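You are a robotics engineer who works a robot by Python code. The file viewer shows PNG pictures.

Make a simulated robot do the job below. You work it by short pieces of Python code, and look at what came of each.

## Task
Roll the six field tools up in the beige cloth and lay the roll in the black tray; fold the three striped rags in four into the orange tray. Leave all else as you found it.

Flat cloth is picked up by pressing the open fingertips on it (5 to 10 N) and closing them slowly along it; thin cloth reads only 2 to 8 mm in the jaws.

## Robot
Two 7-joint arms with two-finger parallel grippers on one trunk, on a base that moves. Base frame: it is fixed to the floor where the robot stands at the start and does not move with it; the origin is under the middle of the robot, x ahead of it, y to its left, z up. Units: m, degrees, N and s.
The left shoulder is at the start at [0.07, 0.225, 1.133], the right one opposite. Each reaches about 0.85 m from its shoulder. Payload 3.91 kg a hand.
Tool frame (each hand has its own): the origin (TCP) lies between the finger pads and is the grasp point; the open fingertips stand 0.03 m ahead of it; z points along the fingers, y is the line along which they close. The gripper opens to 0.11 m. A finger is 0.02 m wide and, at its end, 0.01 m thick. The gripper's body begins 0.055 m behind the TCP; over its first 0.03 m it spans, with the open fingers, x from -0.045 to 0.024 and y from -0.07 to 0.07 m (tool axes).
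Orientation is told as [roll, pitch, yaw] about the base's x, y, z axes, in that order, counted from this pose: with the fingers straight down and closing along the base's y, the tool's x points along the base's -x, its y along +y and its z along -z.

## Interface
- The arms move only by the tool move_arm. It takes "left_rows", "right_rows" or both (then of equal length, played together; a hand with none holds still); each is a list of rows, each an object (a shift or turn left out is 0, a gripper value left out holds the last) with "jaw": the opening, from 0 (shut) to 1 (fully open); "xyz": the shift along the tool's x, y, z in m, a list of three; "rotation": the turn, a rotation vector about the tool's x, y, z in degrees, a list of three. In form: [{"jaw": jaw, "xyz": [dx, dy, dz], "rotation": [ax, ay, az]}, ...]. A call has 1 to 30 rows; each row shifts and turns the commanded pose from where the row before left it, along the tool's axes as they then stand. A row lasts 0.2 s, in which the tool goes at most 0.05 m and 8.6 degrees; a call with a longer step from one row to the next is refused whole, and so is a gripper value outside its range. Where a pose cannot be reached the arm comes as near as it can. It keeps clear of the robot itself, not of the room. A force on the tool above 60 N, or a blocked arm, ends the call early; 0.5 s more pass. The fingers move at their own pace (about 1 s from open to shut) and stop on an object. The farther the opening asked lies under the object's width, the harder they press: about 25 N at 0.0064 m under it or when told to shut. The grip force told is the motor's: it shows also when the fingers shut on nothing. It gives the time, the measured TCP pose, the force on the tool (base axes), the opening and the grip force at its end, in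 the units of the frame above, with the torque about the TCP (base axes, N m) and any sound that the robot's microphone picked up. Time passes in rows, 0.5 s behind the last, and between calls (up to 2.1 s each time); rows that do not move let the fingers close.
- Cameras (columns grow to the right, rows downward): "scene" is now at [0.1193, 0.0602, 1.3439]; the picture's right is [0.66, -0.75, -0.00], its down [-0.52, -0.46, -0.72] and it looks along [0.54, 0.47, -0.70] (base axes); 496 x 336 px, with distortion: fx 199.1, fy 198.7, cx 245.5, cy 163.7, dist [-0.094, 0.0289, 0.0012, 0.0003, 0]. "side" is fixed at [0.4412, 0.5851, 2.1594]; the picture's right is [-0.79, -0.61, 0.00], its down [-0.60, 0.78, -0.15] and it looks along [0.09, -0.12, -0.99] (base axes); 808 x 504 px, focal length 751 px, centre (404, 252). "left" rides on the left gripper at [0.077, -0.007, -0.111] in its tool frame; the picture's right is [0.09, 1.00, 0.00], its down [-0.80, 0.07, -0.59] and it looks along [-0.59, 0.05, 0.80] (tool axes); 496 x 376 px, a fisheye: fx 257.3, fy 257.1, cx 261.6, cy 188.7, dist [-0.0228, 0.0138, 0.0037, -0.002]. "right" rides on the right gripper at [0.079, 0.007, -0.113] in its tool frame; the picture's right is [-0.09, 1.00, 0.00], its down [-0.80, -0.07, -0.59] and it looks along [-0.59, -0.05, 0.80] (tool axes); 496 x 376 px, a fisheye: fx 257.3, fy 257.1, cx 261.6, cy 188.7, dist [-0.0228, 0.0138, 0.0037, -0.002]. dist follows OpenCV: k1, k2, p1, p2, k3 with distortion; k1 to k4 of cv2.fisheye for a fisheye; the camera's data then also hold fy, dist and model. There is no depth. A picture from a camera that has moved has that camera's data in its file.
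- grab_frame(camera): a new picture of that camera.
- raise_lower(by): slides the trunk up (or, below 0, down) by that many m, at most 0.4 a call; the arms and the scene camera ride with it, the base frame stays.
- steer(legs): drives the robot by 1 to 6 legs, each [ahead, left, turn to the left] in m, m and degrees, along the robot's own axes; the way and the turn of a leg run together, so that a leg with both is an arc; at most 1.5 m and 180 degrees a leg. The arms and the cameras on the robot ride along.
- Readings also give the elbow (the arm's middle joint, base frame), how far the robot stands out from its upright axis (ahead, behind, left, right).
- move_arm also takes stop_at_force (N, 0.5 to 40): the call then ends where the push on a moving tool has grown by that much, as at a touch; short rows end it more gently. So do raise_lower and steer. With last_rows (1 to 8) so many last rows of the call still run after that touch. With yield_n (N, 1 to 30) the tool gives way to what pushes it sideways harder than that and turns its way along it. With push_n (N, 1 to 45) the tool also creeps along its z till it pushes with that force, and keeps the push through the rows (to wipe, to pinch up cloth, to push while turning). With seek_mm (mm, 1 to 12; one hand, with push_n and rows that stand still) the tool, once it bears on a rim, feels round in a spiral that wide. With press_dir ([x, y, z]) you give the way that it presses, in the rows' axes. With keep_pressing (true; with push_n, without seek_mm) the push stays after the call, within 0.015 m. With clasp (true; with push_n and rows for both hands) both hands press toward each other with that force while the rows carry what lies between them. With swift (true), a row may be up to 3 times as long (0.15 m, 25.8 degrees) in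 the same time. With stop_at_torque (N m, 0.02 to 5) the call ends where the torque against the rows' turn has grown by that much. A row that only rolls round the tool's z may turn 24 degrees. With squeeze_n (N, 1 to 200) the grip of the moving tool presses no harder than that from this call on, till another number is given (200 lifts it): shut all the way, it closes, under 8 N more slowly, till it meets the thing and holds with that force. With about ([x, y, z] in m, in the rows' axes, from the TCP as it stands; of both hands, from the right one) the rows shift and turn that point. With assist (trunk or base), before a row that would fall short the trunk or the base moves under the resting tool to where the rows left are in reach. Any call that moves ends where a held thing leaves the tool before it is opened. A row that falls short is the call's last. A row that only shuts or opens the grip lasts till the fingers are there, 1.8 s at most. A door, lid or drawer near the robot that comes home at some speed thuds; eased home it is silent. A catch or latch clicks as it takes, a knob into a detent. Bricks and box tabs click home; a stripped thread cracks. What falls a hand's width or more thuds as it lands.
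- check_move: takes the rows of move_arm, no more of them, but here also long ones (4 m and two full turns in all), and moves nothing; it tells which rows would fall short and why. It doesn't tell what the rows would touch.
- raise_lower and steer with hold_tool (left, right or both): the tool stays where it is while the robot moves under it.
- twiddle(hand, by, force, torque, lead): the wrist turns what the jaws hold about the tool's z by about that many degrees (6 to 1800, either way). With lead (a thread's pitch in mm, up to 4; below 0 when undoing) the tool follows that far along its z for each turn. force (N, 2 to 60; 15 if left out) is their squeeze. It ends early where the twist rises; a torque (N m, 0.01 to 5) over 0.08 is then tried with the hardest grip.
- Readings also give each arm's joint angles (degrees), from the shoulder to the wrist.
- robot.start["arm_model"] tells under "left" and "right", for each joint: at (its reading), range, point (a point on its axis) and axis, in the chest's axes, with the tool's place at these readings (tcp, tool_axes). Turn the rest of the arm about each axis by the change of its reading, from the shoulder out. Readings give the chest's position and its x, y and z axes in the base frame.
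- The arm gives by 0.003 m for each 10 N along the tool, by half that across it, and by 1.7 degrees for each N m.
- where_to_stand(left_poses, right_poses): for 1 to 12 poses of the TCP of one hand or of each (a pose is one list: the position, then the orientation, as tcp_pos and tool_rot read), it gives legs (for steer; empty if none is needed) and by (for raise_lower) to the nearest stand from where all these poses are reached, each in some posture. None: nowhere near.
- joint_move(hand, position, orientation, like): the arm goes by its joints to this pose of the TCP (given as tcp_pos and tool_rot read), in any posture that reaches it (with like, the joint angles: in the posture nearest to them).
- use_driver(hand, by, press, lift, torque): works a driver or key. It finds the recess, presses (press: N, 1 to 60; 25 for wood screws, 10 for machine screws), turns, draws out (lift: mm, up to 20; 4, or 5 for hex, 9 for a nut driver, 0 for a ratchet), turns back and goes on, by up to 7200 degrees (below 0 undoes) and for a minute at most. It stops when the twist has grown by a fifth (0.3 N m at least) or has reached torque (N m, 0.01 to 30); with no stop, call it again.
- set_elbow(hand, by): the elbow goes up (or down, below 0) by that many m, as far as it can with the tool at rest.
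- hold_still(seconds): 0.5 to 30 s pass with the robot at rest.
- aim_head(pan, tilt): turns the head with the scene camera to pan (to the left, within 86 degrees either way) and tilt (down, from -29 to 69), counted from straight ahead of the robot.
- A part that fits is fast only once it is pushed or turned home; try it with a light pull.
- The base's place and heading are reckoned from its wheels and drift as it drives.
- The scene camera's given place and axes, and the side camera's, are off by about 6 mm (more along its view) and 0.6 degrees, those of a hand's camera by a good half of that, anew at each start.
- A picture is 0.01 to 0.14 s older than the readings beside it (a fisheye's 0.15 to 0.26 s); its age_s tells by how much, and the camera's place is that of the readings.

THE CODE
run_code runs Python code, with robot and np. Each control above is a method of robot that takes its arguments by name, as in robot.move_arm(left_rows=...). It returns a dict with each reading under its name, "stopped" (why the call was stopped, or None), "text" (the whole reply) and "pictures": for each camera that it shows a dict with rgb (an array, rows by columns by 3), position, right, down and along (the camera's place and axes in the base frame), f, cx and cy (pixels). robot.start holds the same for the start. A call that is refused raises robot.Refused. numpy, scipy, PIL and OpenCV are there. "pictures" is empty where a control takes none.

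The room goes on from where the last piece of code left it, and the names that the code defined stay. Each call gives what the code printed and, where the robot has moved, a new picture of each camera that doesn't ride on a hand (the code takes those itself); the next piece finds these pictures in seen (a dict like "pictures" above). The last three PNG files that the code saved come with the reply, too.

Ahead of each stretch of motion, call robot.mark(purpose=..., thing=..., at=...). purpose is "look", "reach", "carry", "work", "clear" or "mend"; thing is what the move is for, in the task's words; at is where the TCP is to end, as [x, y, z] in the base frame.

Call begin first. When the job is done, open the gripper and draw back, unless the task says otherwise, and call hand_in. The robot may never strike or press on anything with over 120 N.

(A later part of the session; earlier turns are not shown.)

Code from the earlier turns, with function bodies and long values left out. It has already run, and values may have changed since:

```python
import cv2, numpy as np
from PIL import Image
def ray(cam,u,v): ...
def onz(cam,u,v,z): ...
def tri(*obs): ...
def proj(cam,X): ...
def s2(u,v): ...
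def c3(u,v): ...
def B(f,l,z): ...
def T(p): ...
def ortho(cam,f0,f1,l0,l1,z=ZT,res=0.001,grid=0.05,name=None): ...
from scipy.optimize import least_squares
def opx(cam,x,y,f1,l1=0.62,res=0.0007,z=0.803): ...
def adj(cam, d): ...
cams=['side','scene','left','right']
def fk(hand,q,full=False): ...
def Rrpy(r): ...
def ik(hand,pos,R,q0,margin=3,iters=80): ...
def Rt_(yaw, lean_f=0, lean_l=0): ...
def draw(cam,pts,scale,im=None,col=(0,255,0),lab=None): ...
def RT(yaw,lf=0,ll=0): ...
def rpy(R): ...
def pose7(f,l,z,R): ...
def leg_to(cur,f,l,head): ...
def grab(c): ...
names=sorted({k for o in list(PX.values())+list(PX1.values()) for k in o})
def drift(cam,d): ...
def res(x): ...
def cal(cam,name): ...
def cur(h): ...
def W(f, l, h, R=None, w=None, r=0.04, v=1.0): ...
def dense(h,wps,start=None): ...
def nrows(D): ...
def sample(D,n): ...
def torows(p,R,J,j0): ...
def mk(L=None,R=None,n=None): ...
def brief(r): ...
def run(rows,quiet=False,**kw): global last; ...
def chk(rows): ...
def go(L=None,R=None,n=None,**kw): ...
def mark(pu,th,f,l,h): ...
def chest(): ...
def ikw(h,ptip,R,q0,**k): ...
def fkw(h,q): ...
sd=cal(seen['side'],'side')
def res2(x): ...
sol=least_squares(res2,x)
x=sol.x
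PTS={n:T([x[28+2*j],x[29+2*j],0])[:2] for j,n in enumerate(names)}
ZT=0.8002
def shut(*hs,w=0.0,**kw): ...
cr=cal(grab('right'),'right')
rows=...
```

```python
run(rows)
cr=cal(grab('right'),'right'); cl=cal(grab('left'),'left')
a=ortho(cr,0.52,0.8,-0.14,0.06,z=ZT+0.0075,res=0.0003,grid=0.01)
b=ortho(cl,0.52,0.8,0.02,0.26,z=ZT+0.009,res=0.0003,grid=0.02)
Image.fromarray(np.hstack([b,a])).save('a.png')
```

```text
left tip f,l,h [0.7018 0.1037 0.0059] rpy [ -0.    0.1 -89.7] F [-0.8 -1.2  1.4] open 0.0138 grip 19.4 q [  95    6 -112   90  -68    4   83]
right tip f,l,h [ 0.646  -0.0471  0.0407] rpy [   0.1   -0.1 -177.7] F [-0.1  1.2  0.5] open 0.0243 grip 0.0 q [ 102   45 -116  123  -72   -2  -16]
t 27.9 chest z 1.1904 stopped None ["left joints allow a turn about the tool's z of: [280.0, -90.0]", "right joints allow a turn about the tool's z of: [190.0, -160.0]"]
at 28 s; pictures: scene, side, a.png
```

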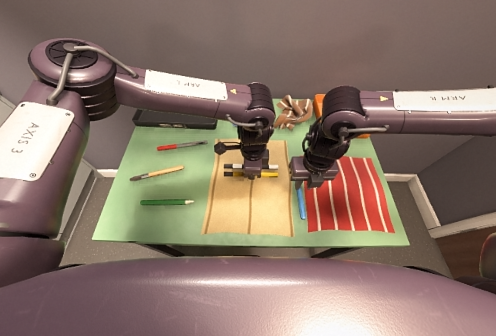

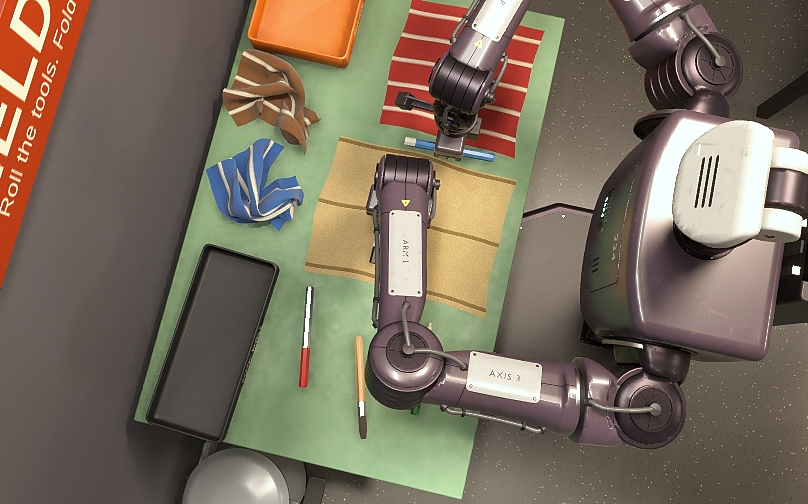

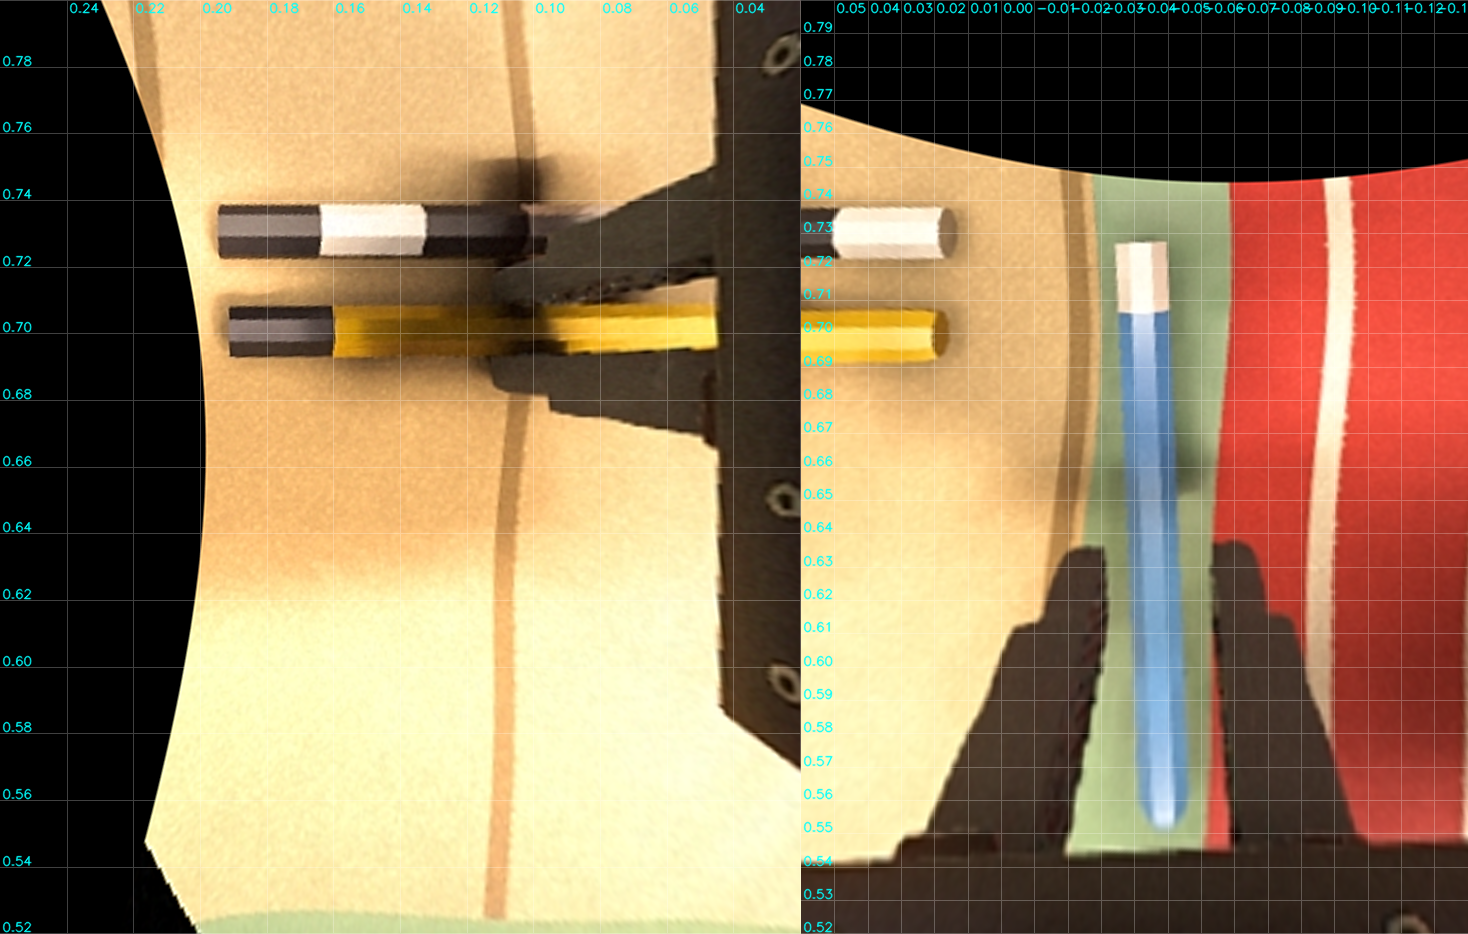

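```python
def hands(name='a.png'):
    global cl,cr
    cl=cal(grab('left'),'left'); cr=cal(grab('right'),'right')
    Image.fromarray(np.hstack([cl['rgb'],cr['rgb']])).resize((1686,639),Image.LANCZOS).save(name)
mark('clear','yellow field tool',0.701,0.103,0.006)
run({'left_rows':[{'xyz':[0,-0.001,0]},{'jaw':0.0205/0.11}]},quiet=True)
mark('reach','green pencil and blue field tool',0.6002,0.358,0.004)
rows=mk(L=[W(0.7005,0.1035,0.045,r=0.025,v=0.7),W(0.6002,0.358,0.05,RT(-86.9),0.034,r=0.03),W(0.6002,0.358,0.004,v=0.45)],
        R=[W(0.643,-0.0457,0.025,RT(-177.8),r=0.008),W(0.643,-0.0457,0.0042,v=0.6)])
chk(rows); run(rows); hands()
```

```text
11 rows: every row is in reach
left tip f,l,h [0.6008 0.3577 0.0027] rpy [ -0.1  -0.1 -87.2] F [-0.6  0.1  0.3] open 0.0339 grip 0.2 q [ 101   60 -124  128  -67  -10   65]
right tip f,l,h [ 0.6426 -0.0461  0.0041] rpy [   0.2   -0.1 -177.7] F [-0.5  1.8 -0.3] open 0.0243 grip 0.1 q [  97   44 -118  120  -68   -7  -18]
t 32.1 chest z 1.1913 stopped None ["left joints allow a turn about the tool's z of: [240.0, -110.0]", "right joints allow a turn about the tool's z of: [190.0, -160.0]"]
at 32 s; pictures: scene, side, a.png
```

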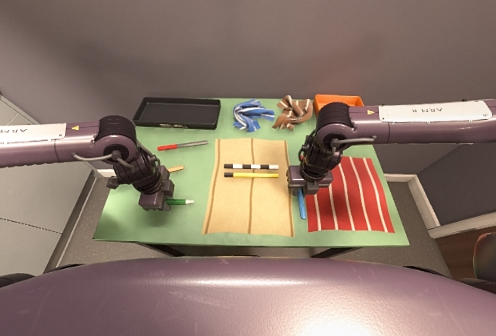

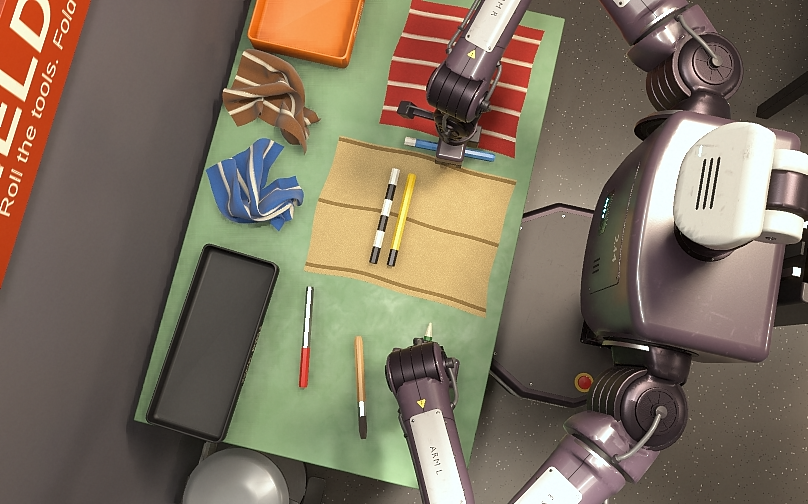

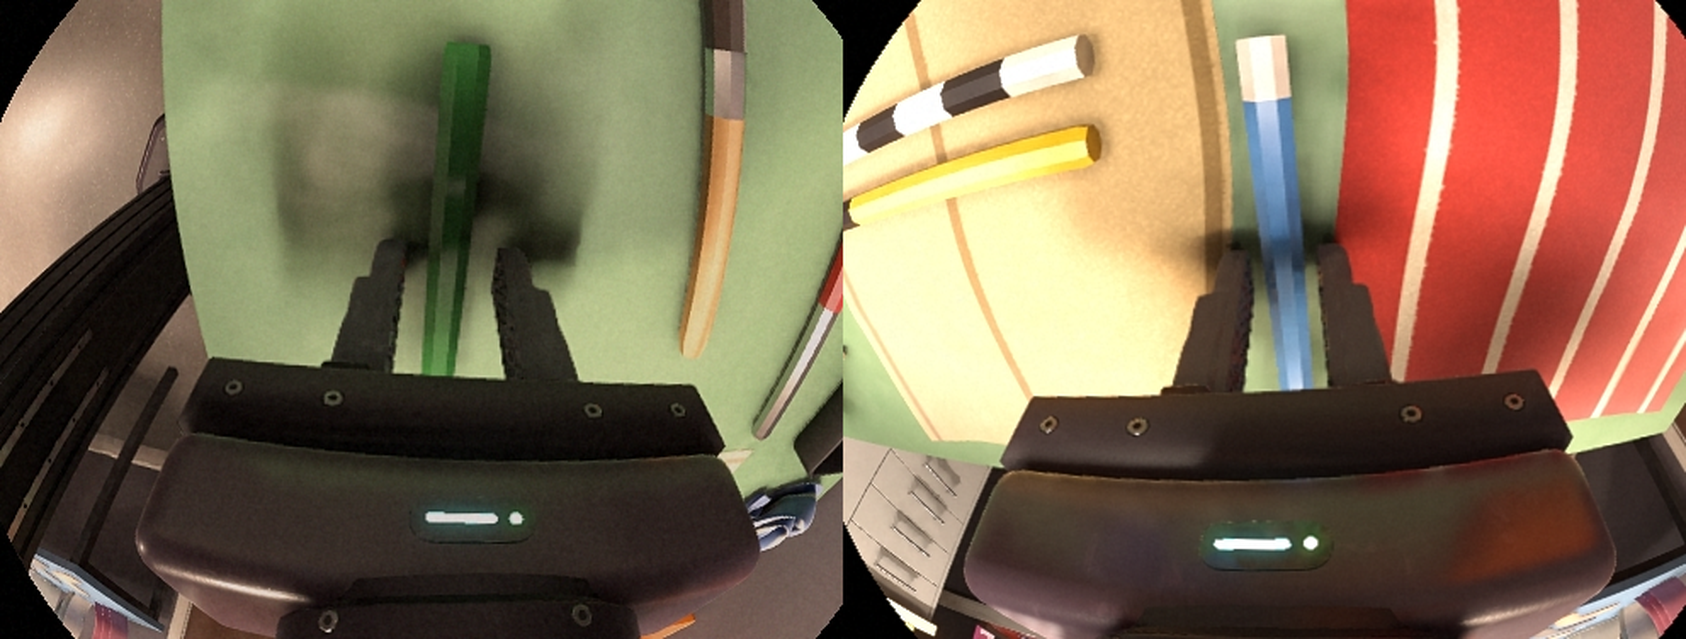

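```python
def side(f0=0.48,f1=0.9,l0=-0.1,l1=0.3,h=0.009,res=0.0004,name='s.png',grid=0.02,fresh=True):
    global sd
    sd=cal(grab('side') if fresh else seen['side'],'side'); return ortho(sd,f0,f1,l0,l1,z=ZT+h,res=res,grid=grid,name=name)
side(0.64,0.8,-0.02,0.22,res=0.0002,grid=0.01)
shut('left','right',squeeze_n=20)
mark('carry','green pencil',0.7152,0.103,0.019)
rows=mk(L=[W(0.6008,0.3577,0.055,r=0.035),W(0.7152,0.103,0.06,RT(-90),r=0.03,v=0.6),W(0.7152,0.103,0.0195,v=0.35)],
        R=[W(0.6426,-0.046,0.04,r=0.02,v=0.8),W(0.66,-0.13,0.055,RT(-268))])
chk(rows); run(rows); hands()
ortho(cl,0.66,0.78,0.04,0.22,z=ZT+0.009,res=0.0002,grid=0.01,name='b.png');
```

```text
left tip f,l,h [0.6004 0.3576 0.0031] rpy [ -0.3  -0.1 -87.2] F [-0.6 -0.6  0.1] open 0.0138 grip 18.6 q [ 101   60 -124  128  -67  -10   65]
right tip f,l,h [ 0.6435 -0.0459  0.0037] rpy [  -0.1    0.1 -177.6] F [-0.2  0.8 -0.5] open 0.0138 grip 19.6 q [  97   44 -118  120  -67   -7  -18]
t 33.4 chest z 1.1913 stopped None ["left joints allow a turn about the tool's z of: [240.0, -110.0]", "right joints allow a turn about the tool's z of: [190.0, -160.0]"]
15 rows: every row is in reach
left tip f,l,h [0.7166 0.1041 0.0206] rpy [  0.1   0.  -89.7] F [0.2 0.1 0.6] open 0.0138 grip 18.1 q [  97    6 -113   89  -68    7   82]
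right tip f,l,h [ 0.659  -0.1301  0.0549] rpy [ 0.1  0.  91.9] F [ 0.2  0.5 -0.2] open 0.0138 grip 19.6 q [ 104   61 -114  122  -76   -1   58]
t 37.5 chest z 1.1906 stopped None ["left joints allow a turn about the tool's z of: [280.0, -90.0]", "right joints allow a turn about the tool's z of: [110.0, -230.0]"]
at 38 s; pictures: scene, side, s.png, a.png, b.png
```

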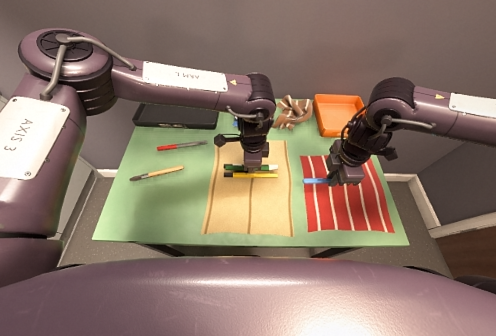

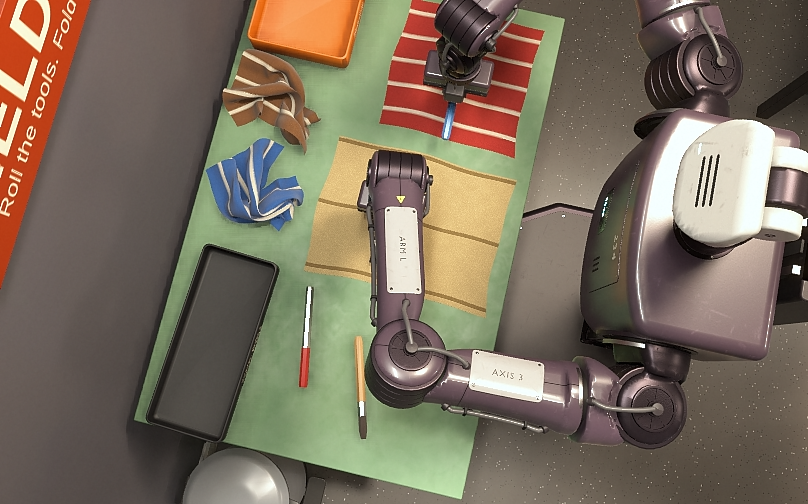

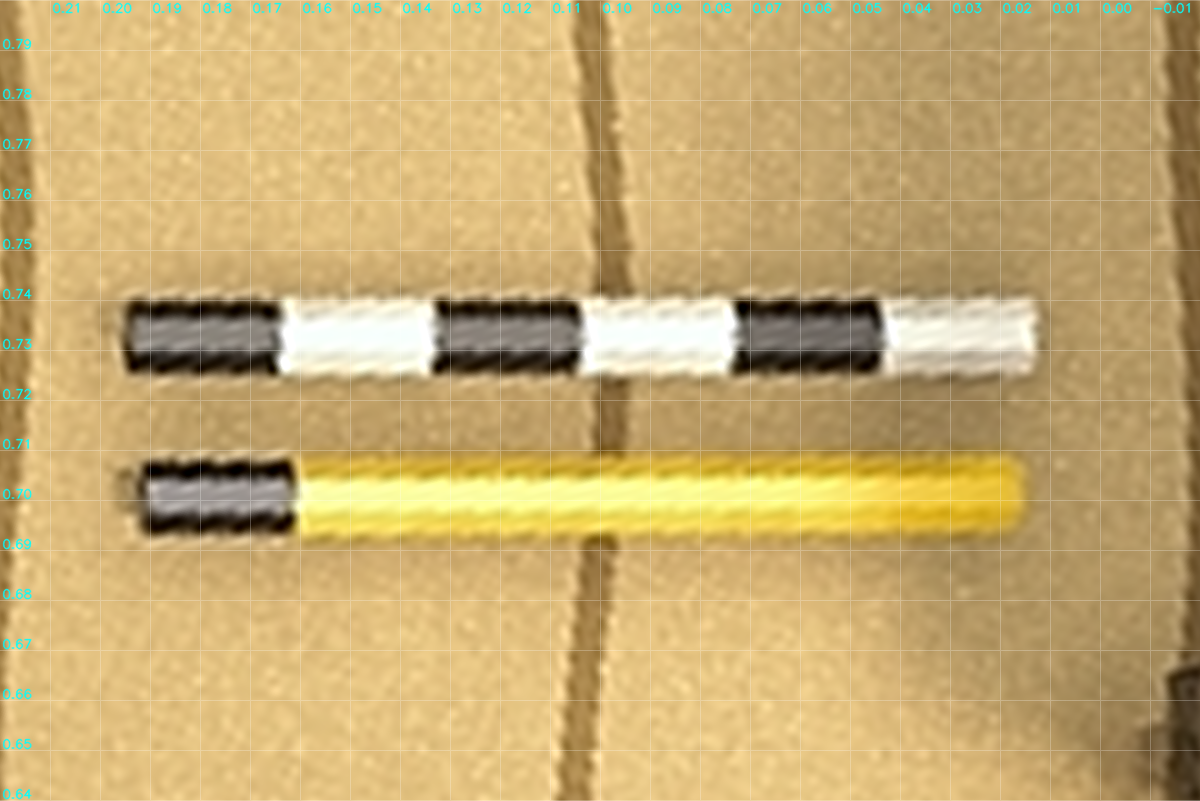

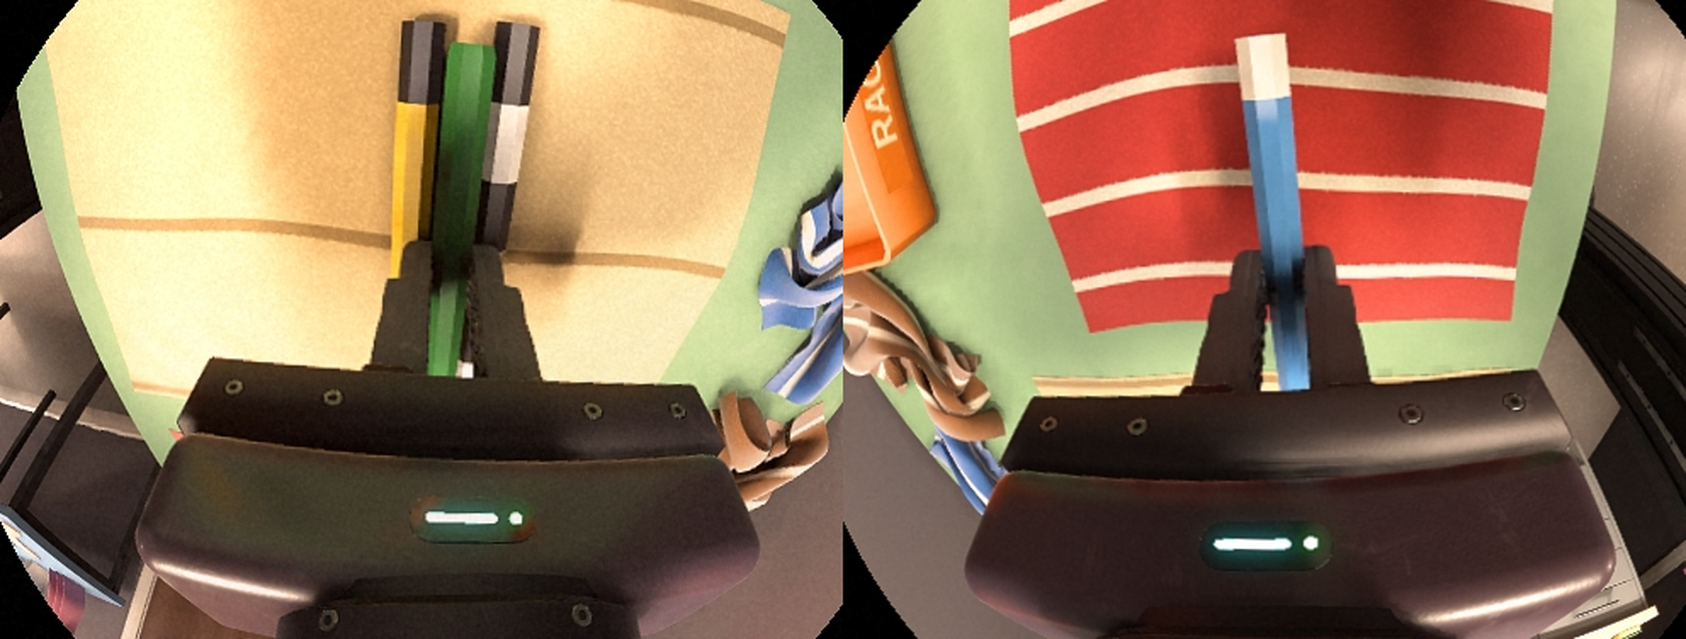

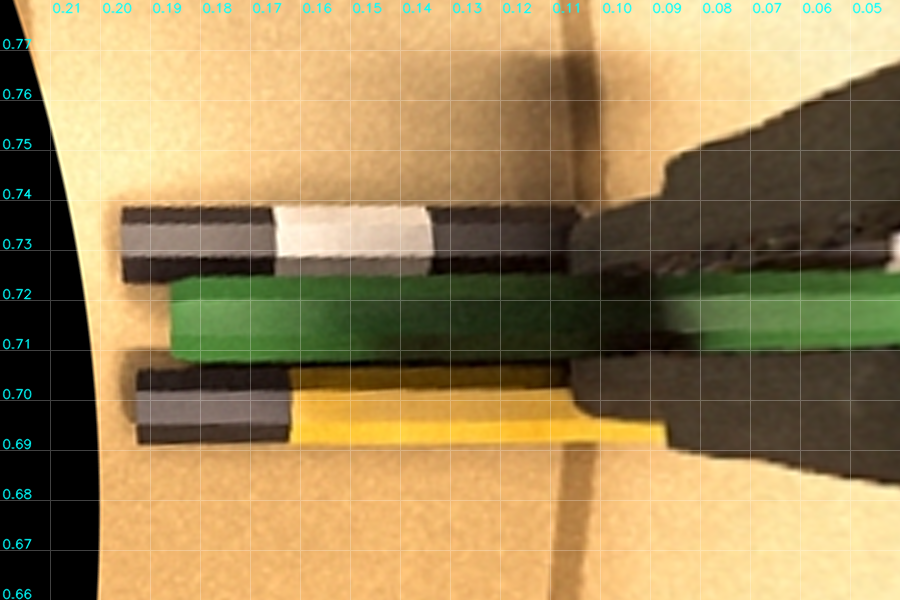

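```python
run({'left_rows':[{'xyz':[0,-0.001,0.002]},{'jaw':0.021/0.11}]},quiet=True)
mark('carry','blue field tool (left hand goes for the brush)',0.684,0.103,0.02)
rows=mk(L=[W(0.7156,0.104,0.055,r=0.025,v=0.8),W(0.7005,0.415,0.05,RT(-73.5),0.034,r=0.03),W(0.7005,0.415,0.004,v=0.45)],
        R=[W(0.665,-0.08,0.057,v=0.3),W(0.6835,0.103,0.055,RT(90),r=0.025,v=0.8),W(0.6835,0.103,0.0195,v=0.35)])
chk(rows); run(rows); hands()
ortho(cr,0.64,0.78,-0.02,0.16,z=ZT+0.009,res=0.0002,grid=0.01,name='b.png');
```

```text
13 rows: every row is in reach
left tip f,l,h [0.701  0.4144 0.0033] rpy [  0.2   0.  -73.6] F [-1.7  1.2  1.9] open 0.0339 grip 0.1 q [ 103   57 -124  106  -65    0   63]
right tip f,l,h [0.6846 0.1026 0.02  ] rpy [-0.3  0.1 89.8] F [-0.1 -0.   1. ] open 0.0138 grip 18.9 q [  99   14 -115  102  -66    4   88]
t 42.2 chest z 1.191 stopped None ["left joints allow a turn about the tool's z of: [240.0, -110.0]", "right joints allow a turn about the tool's z of: [90.0, -280.0]"]
at 42 s; pictures: scene, side, a.png, b.png
```

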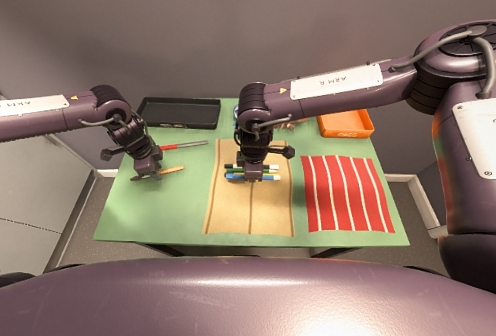

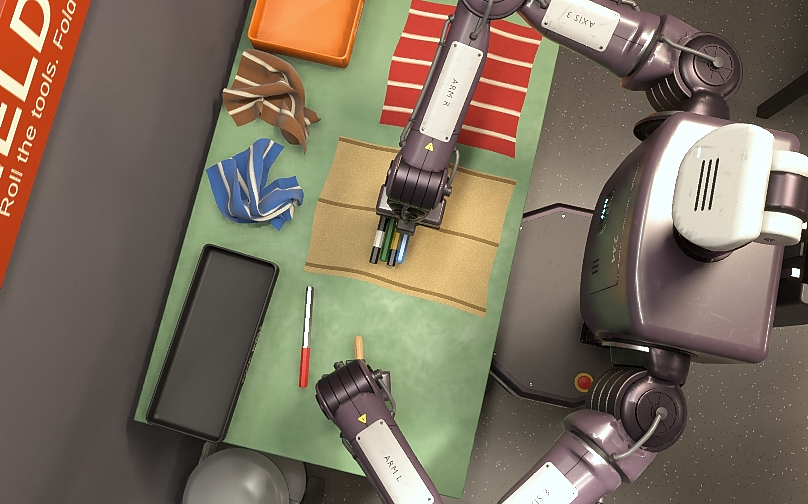

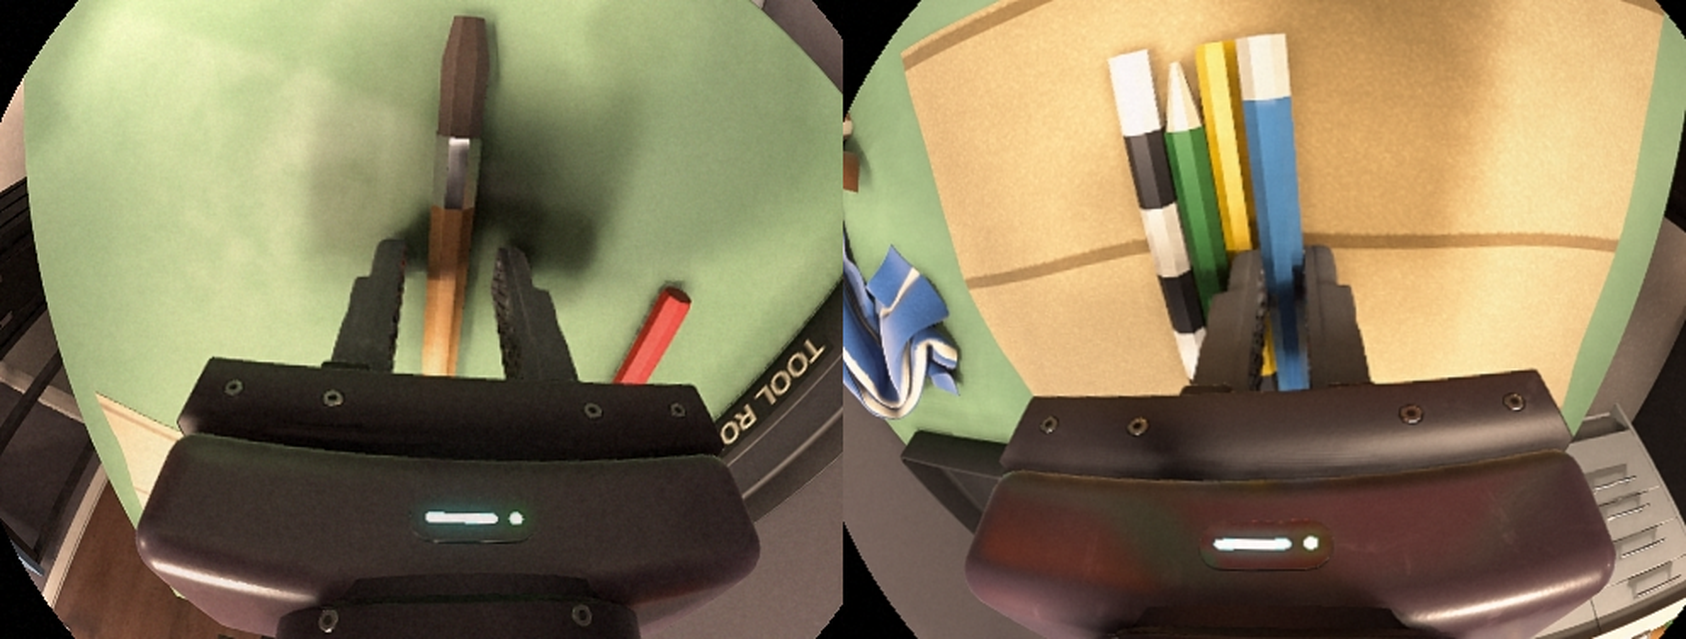

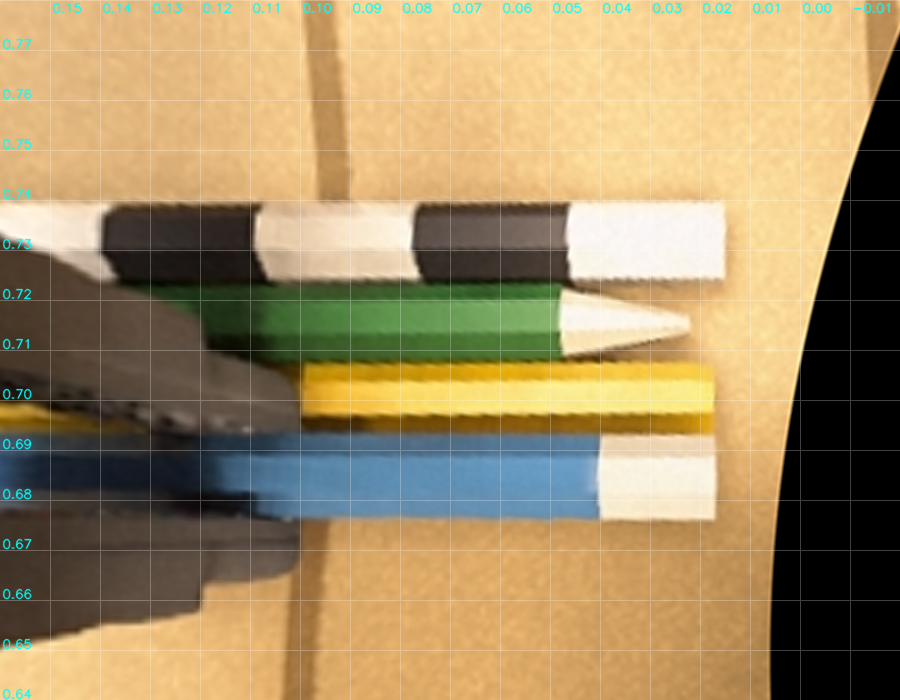

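```python
run({'right_rows':[{'xyz':[0,0.0005,0.0015]},{'jaw':0.021/0.11}],'left_rows':[{},{'jaw':0.0}]},squeeze_n=20)
mark('carry','brush',0.6925,0.103,0.0195)
rows=mk(L=[W(0.701,0.4144,0.055,r=0.035,v=0.7),W(0.6920,0.103,0.06,RT(-90),r=0.03,v=0.7),W(0.6920,0.103,0.0195,v=0.35)],
        R=[W(0.684,0.1026,0.06,r=0.03),W(0.80,-0.06,0.09,RT(90),0.04,r=0.0),W(0.801,-0.061,0.089,v=0.01)])
chk(rows); run(rows); hands()
ortho(cl,0.64,0.78,0.04,0.22,z=ZT+0.009,res=0.0002,grid=0.01,name='b.png');
```

```text
left tip f,l,h [0.701  0.4142 0.0033] rpy [ -0.1  -0.2 -73.7] F [-1.5  1.3  1.3] open 0.0138 grip 20.1 q [ 103   57 -124  106  -65    0   63]
right tip f,l,h [0.6837 0.1032 0.0181] rpy [-0.3  0.2 89.8] F [0.6 1.9 0. ] open 0.0208 grip 0.1 q [  99   14 -115  101  -66    4   88]
t 43.5 chest z 1.191 stopped None ["left joints allow a turn about the tool's z of: [240.0, -110.0]", "right joints allow a turn about the tool's z of: [90.0, -280.0]"]
15 rows: every row is in reach
left tip f,l,h [0.6926 0.1038 0.0195] rpy [  0.3   0.1 -90.1] F [-1.3  1.3  1.4] open 0.0138 grip 20.6 q [  98    7 -113   94  -68    6   86]
right tip f,l,h [ 0.8012 -0.0611  0.0886] rpy [ 0.  -0.1 90.3] F [ 0.1  1.7 -0.1] open 0.0387 grip 0.0 q [ 110   32 -121   90  -70   17   57]
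t 47.7 chest z 1.1881 stopped None ["left joints allow a turn about the tool's z of: [280.0, -90.0]", "right joints allow a turn about the tool's z of: [120.0, -240.0]"]
at 48 s; pictures: scene, side, a.png, b.png
```

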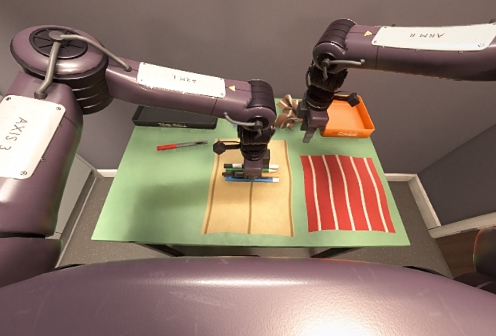

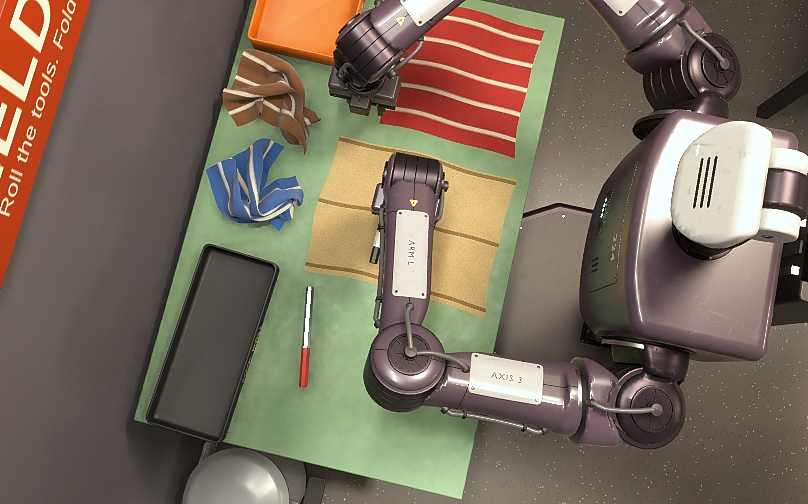

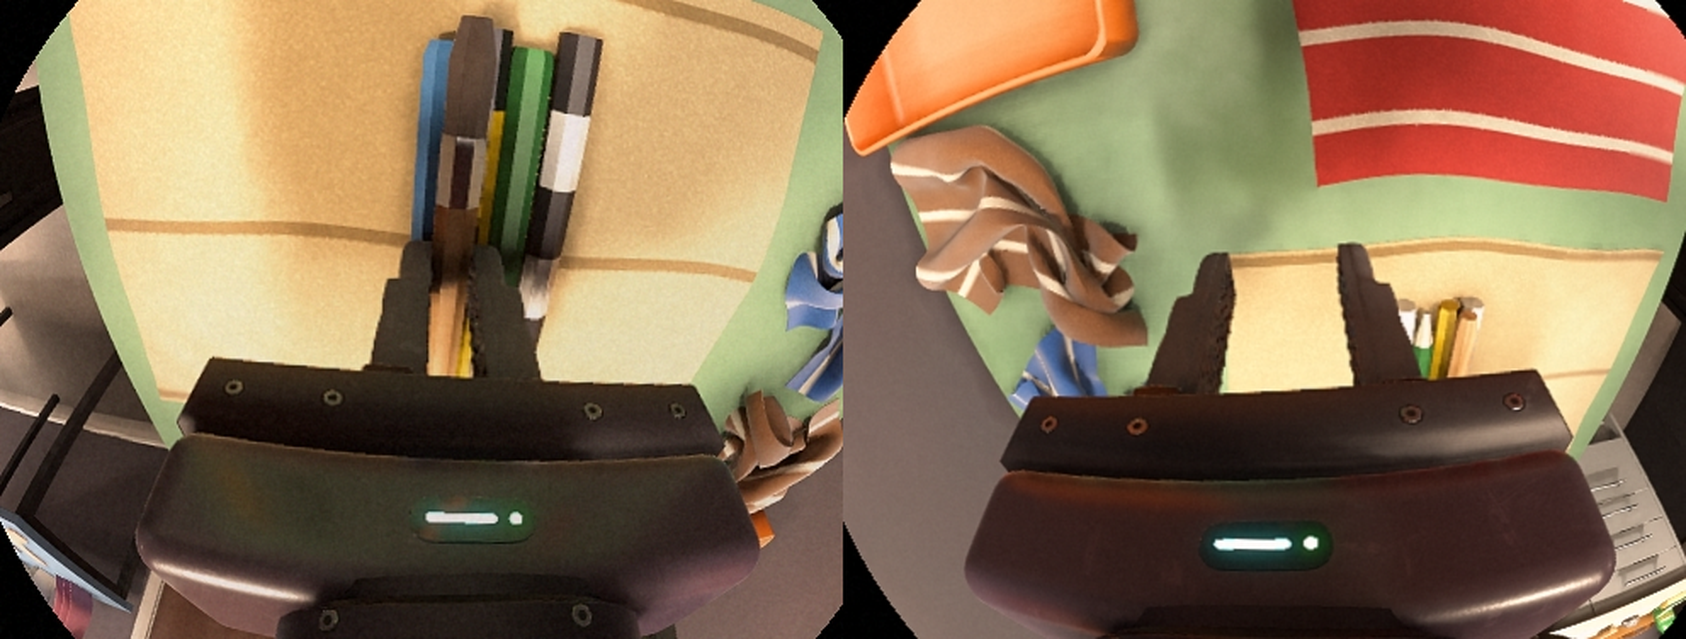

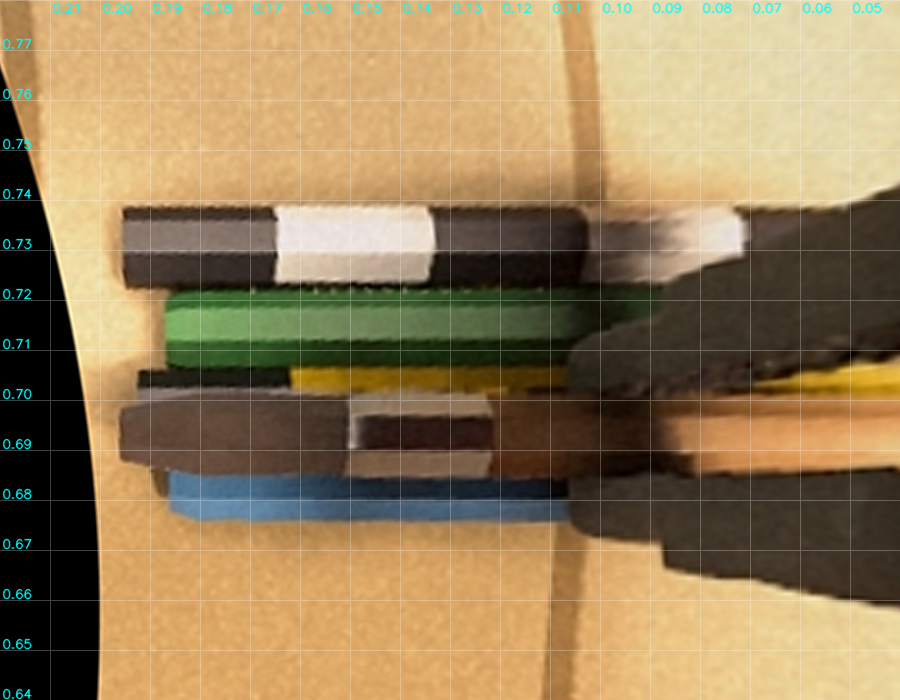

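```python
run({'left_rows':[{'xyz':[0,-0.001,0.001]},{'jaw':0.021/0.11}]},quiet=True)
mark('reach','red-handled file',0.8175,0.351,0.0035)
rows=mk(L=[W(0.6916,0.104,0.06,r=0.025,v=0.8),W(0.8175,0.351,0.05,RT(-79.9),0.034,r=0.03),W(0.8175,0.351,0.0035,v=0.45)])
run(rows); hands()
side(0.64,0.8,-0.02,0.22,res=0.0002,grid=0.01);
```

```text
left tip f,l,h [0.8176 0.3508 0.0028] rpy [ -0.1  -0.2 -79.8] F [-0.6 -1.   1.7] open 0.0339 grip 0.1 q [  98   32 -122   78  -64   12   56]
right tip f,l,h [ 0.8015 -0.0604  0.0888] rpy [ 0.  -0.1 90.3] F [-0.4  1.1 -1.9] open 0.0387 grip 0.1 q [ 110   32 -121   90  -70   17   57]
t 51.9 chest z 1.1907 stopped None ["left joints allow a turn about the tool's z of: [240.0, -130.0]"]
at 52 s; pictures: scene, side, a.png, s.png
```

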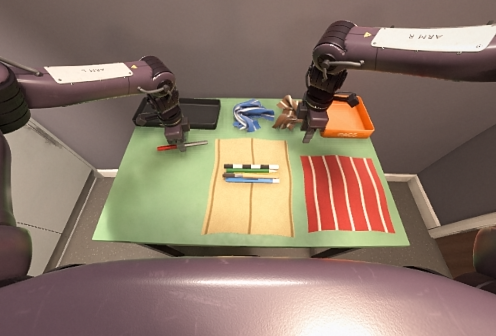

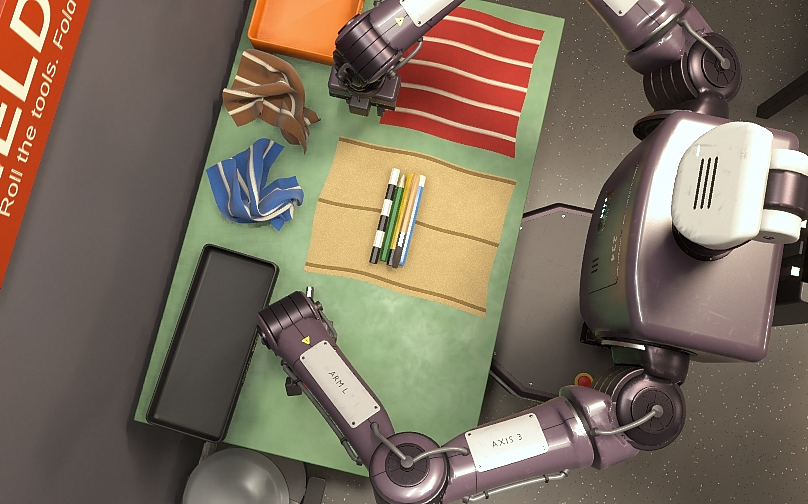

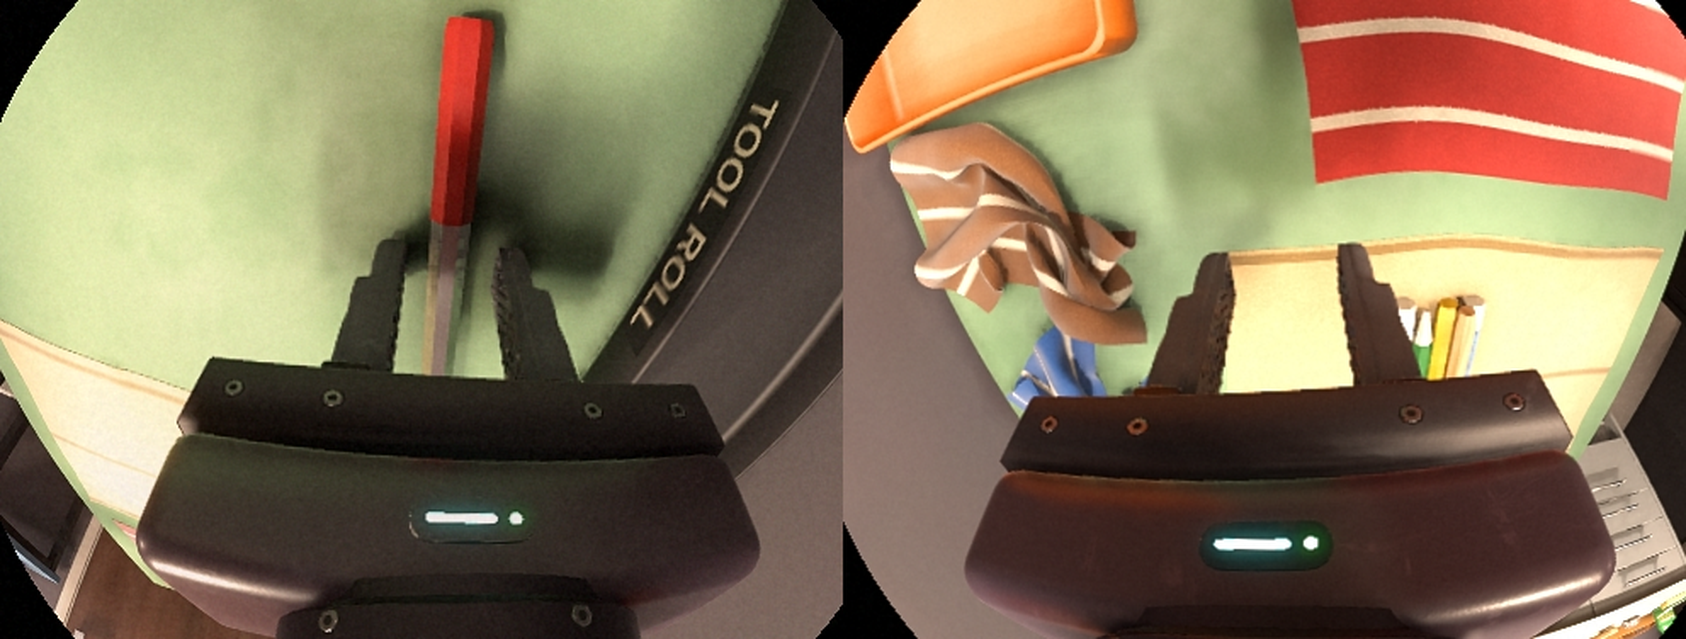

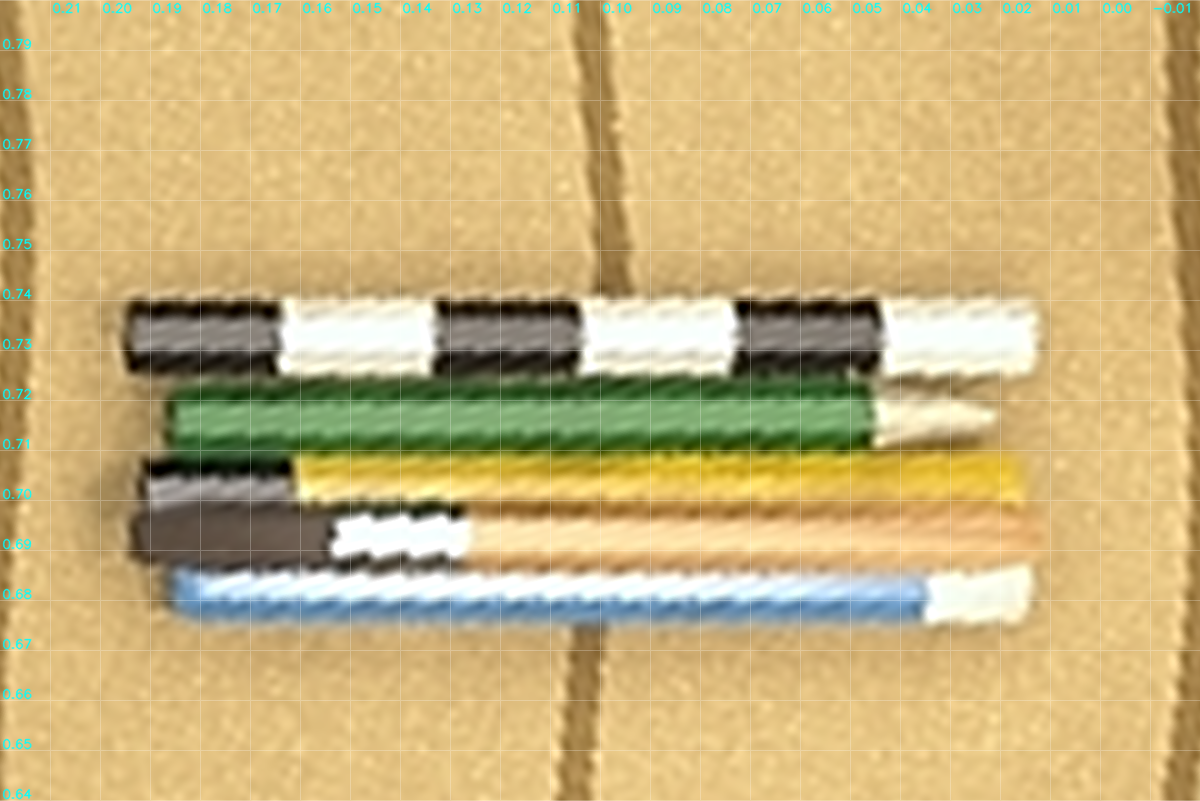

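```python
shut('left',squeeze_n=20)
mark('carry','red-handled file',0.7232,0.103,0.019)
rows=mk(L=[W(0.8176,0.3508,0.06,r=0.035,v=0.7),W(0.7228,0.103,0.06,RT(-90),r=0.03,v=0.8),W(0.7228,0.103,0.0192,v=0.35)])
chk(rows); run(rows); hands()
ortho(cl,0.64,0.78,0.04,0.22,z=ZT+0.009,res=0.0002,grid=0.01,name='b.png');
```

```text
left tip f,l,h [0.8173 0.3509 0.003 ] rpy [ -0.3  -0.2 -79.8] F [-1.4 -1.   4. ] open 0.0131 grip 16.3 q [  98   32 -122   78  -64   12   56]
right tip f,l,h [ 0.8014 -0.0604  0.0888] rpy [ 0.  -0.1 90.3] F [-0.4  1.4 -1.7] open 0.0387 grip 0.1 q [ 110   32 -121   90  -70   17   57]
t 53.3 chest z 1.1907 stopped None ["left joints allow a turn about the tool's z of: [240.0, -130.0]"]
13 rows: every row is in reach
left tip f,l,h [0.7229 0.1032 0.0177] rpy [  0.4   0.3 -90. ] F [-0.5  0.1  1.8] open 0.0131 grip 16.3 q [  97    5 -113   87  -68    7   81]
right tip f,l,h [ 0.8016 -0.0614  0.0886] rpy [ 0.  -0.2 90.3] F [-0.7  0.9 -0.3] open 0.0387 grip 0.0 q [ 110   32 -121   90  -70   17   57]
t 57.0 chest z 1.1903 stopped None ["left joints allow a turn about the tool's z of: [270.0, -100.0]"]
at 57 s; pictures: scene, side, a.png, b.png
```

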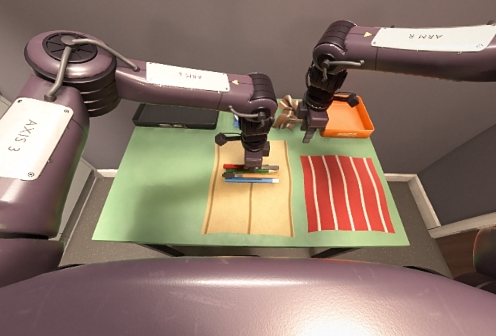

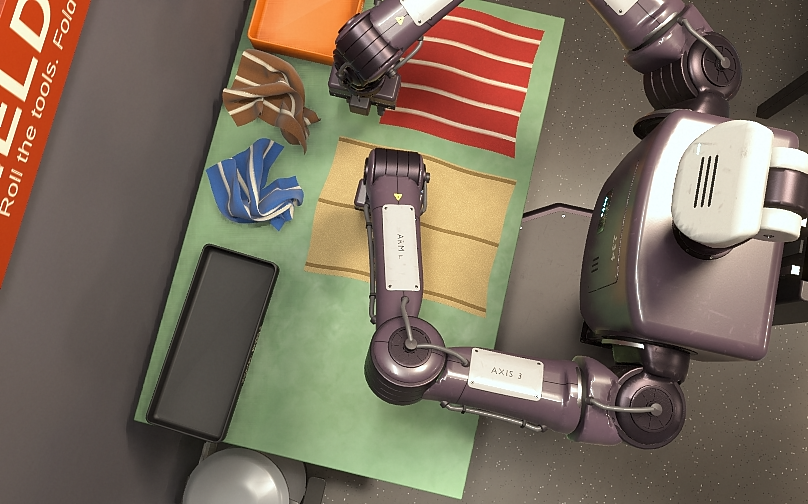

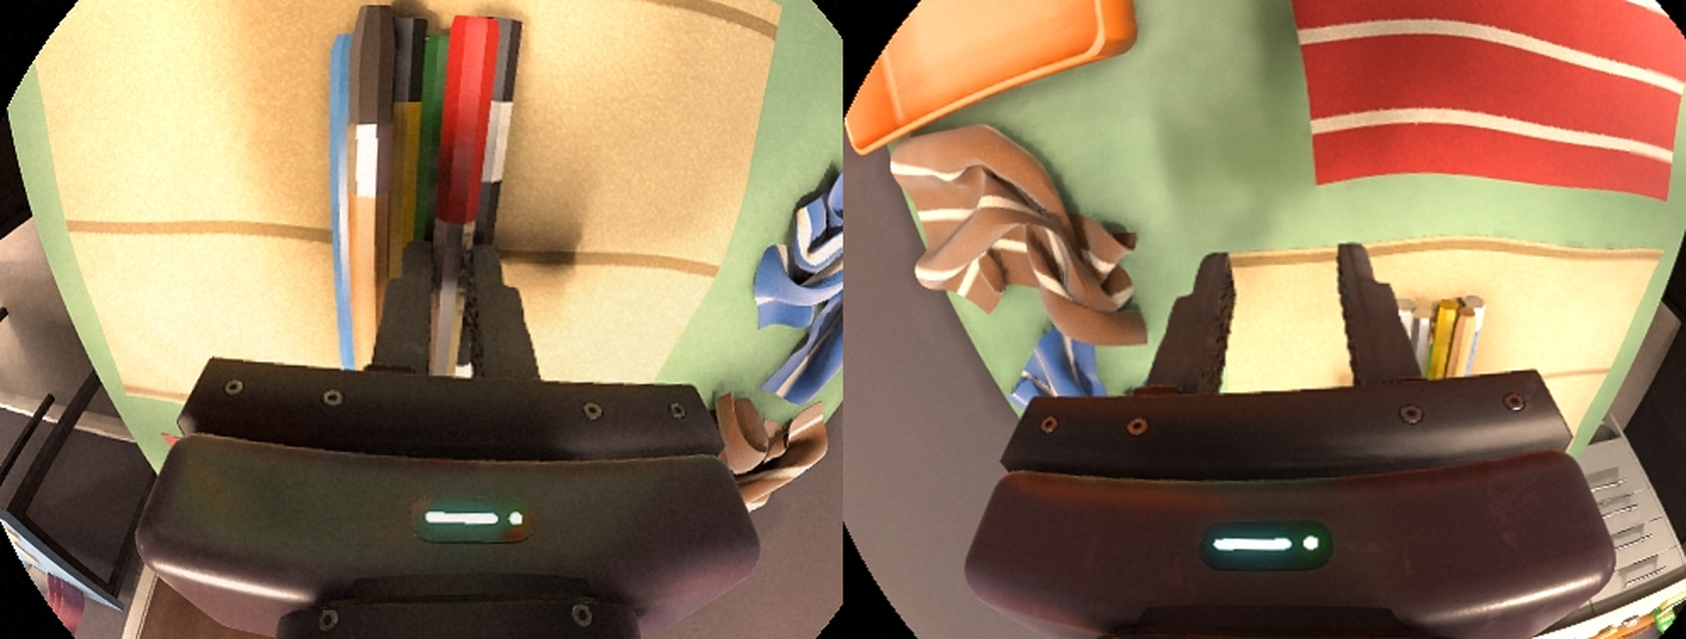

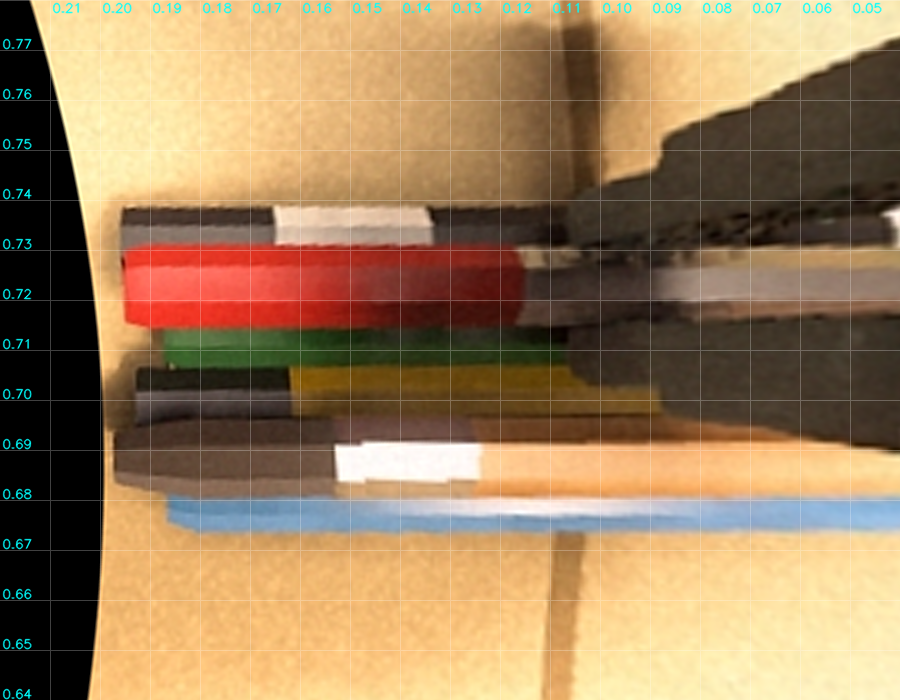

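```python
run({'left_rows':[{'xyz':[0,0,-0.001]},{'jaw':0.02/0.11}]},quiet=True)
mark('reach','beige cloth',0.826,0.213,0.002)
rows=mk(L=[W(0.7229,0.1032,0.06,r=0.025,v=0.8),W(0.826,0.213,0.05,RT(-90),0.034,r=0.03),W(0.826,0.213,0.006,v=0.5)],
        R=[W(0.824,-0.003,0.05,RT(90),0.034,r=0.025),W(0.824,-0.003,0.006,v=0.7)])
chk(rows); run(rows); hands()
a=ortho(cl,0.74,0.9,0.14,0.3,z=ZT+0.002,res=0.00025,grid=0.01);b=ortho(cr,0.74,0.9,-0.09,0.07,z=ZT+0.002,res=0.00025,grid=0.01)
Image.fromarray(np.hstack([a,b])).save('b.png')
```

```text
8 rows: every row is in reach
left tip f,l,h [0.826  0.2134 0.0059] rpy [  0.   -0.2 -89.9] F [-1.4 -0.2  1.6] open 0.033 grip 0.1 q [  96   13 -120   70  -65   15   58]
right tip f,l,h [ 0.8242 -0.0037  0.0059] rpy [ 0.  -0.1 89.8] F [-0.6  0.4  0. ] open 0.0339 grip 0.1 q [  98   19 -122   76  -63   14   60]
t 60.6 chest z 1.1909 stopped None ["left joints allow a turn about the tool's z of: [250.0, -120.0]", "right joints allow a turn about the tool's z of: [120.0, -240.0]"]
at 61 s; pictures: scene, side, a.png, b.png
```

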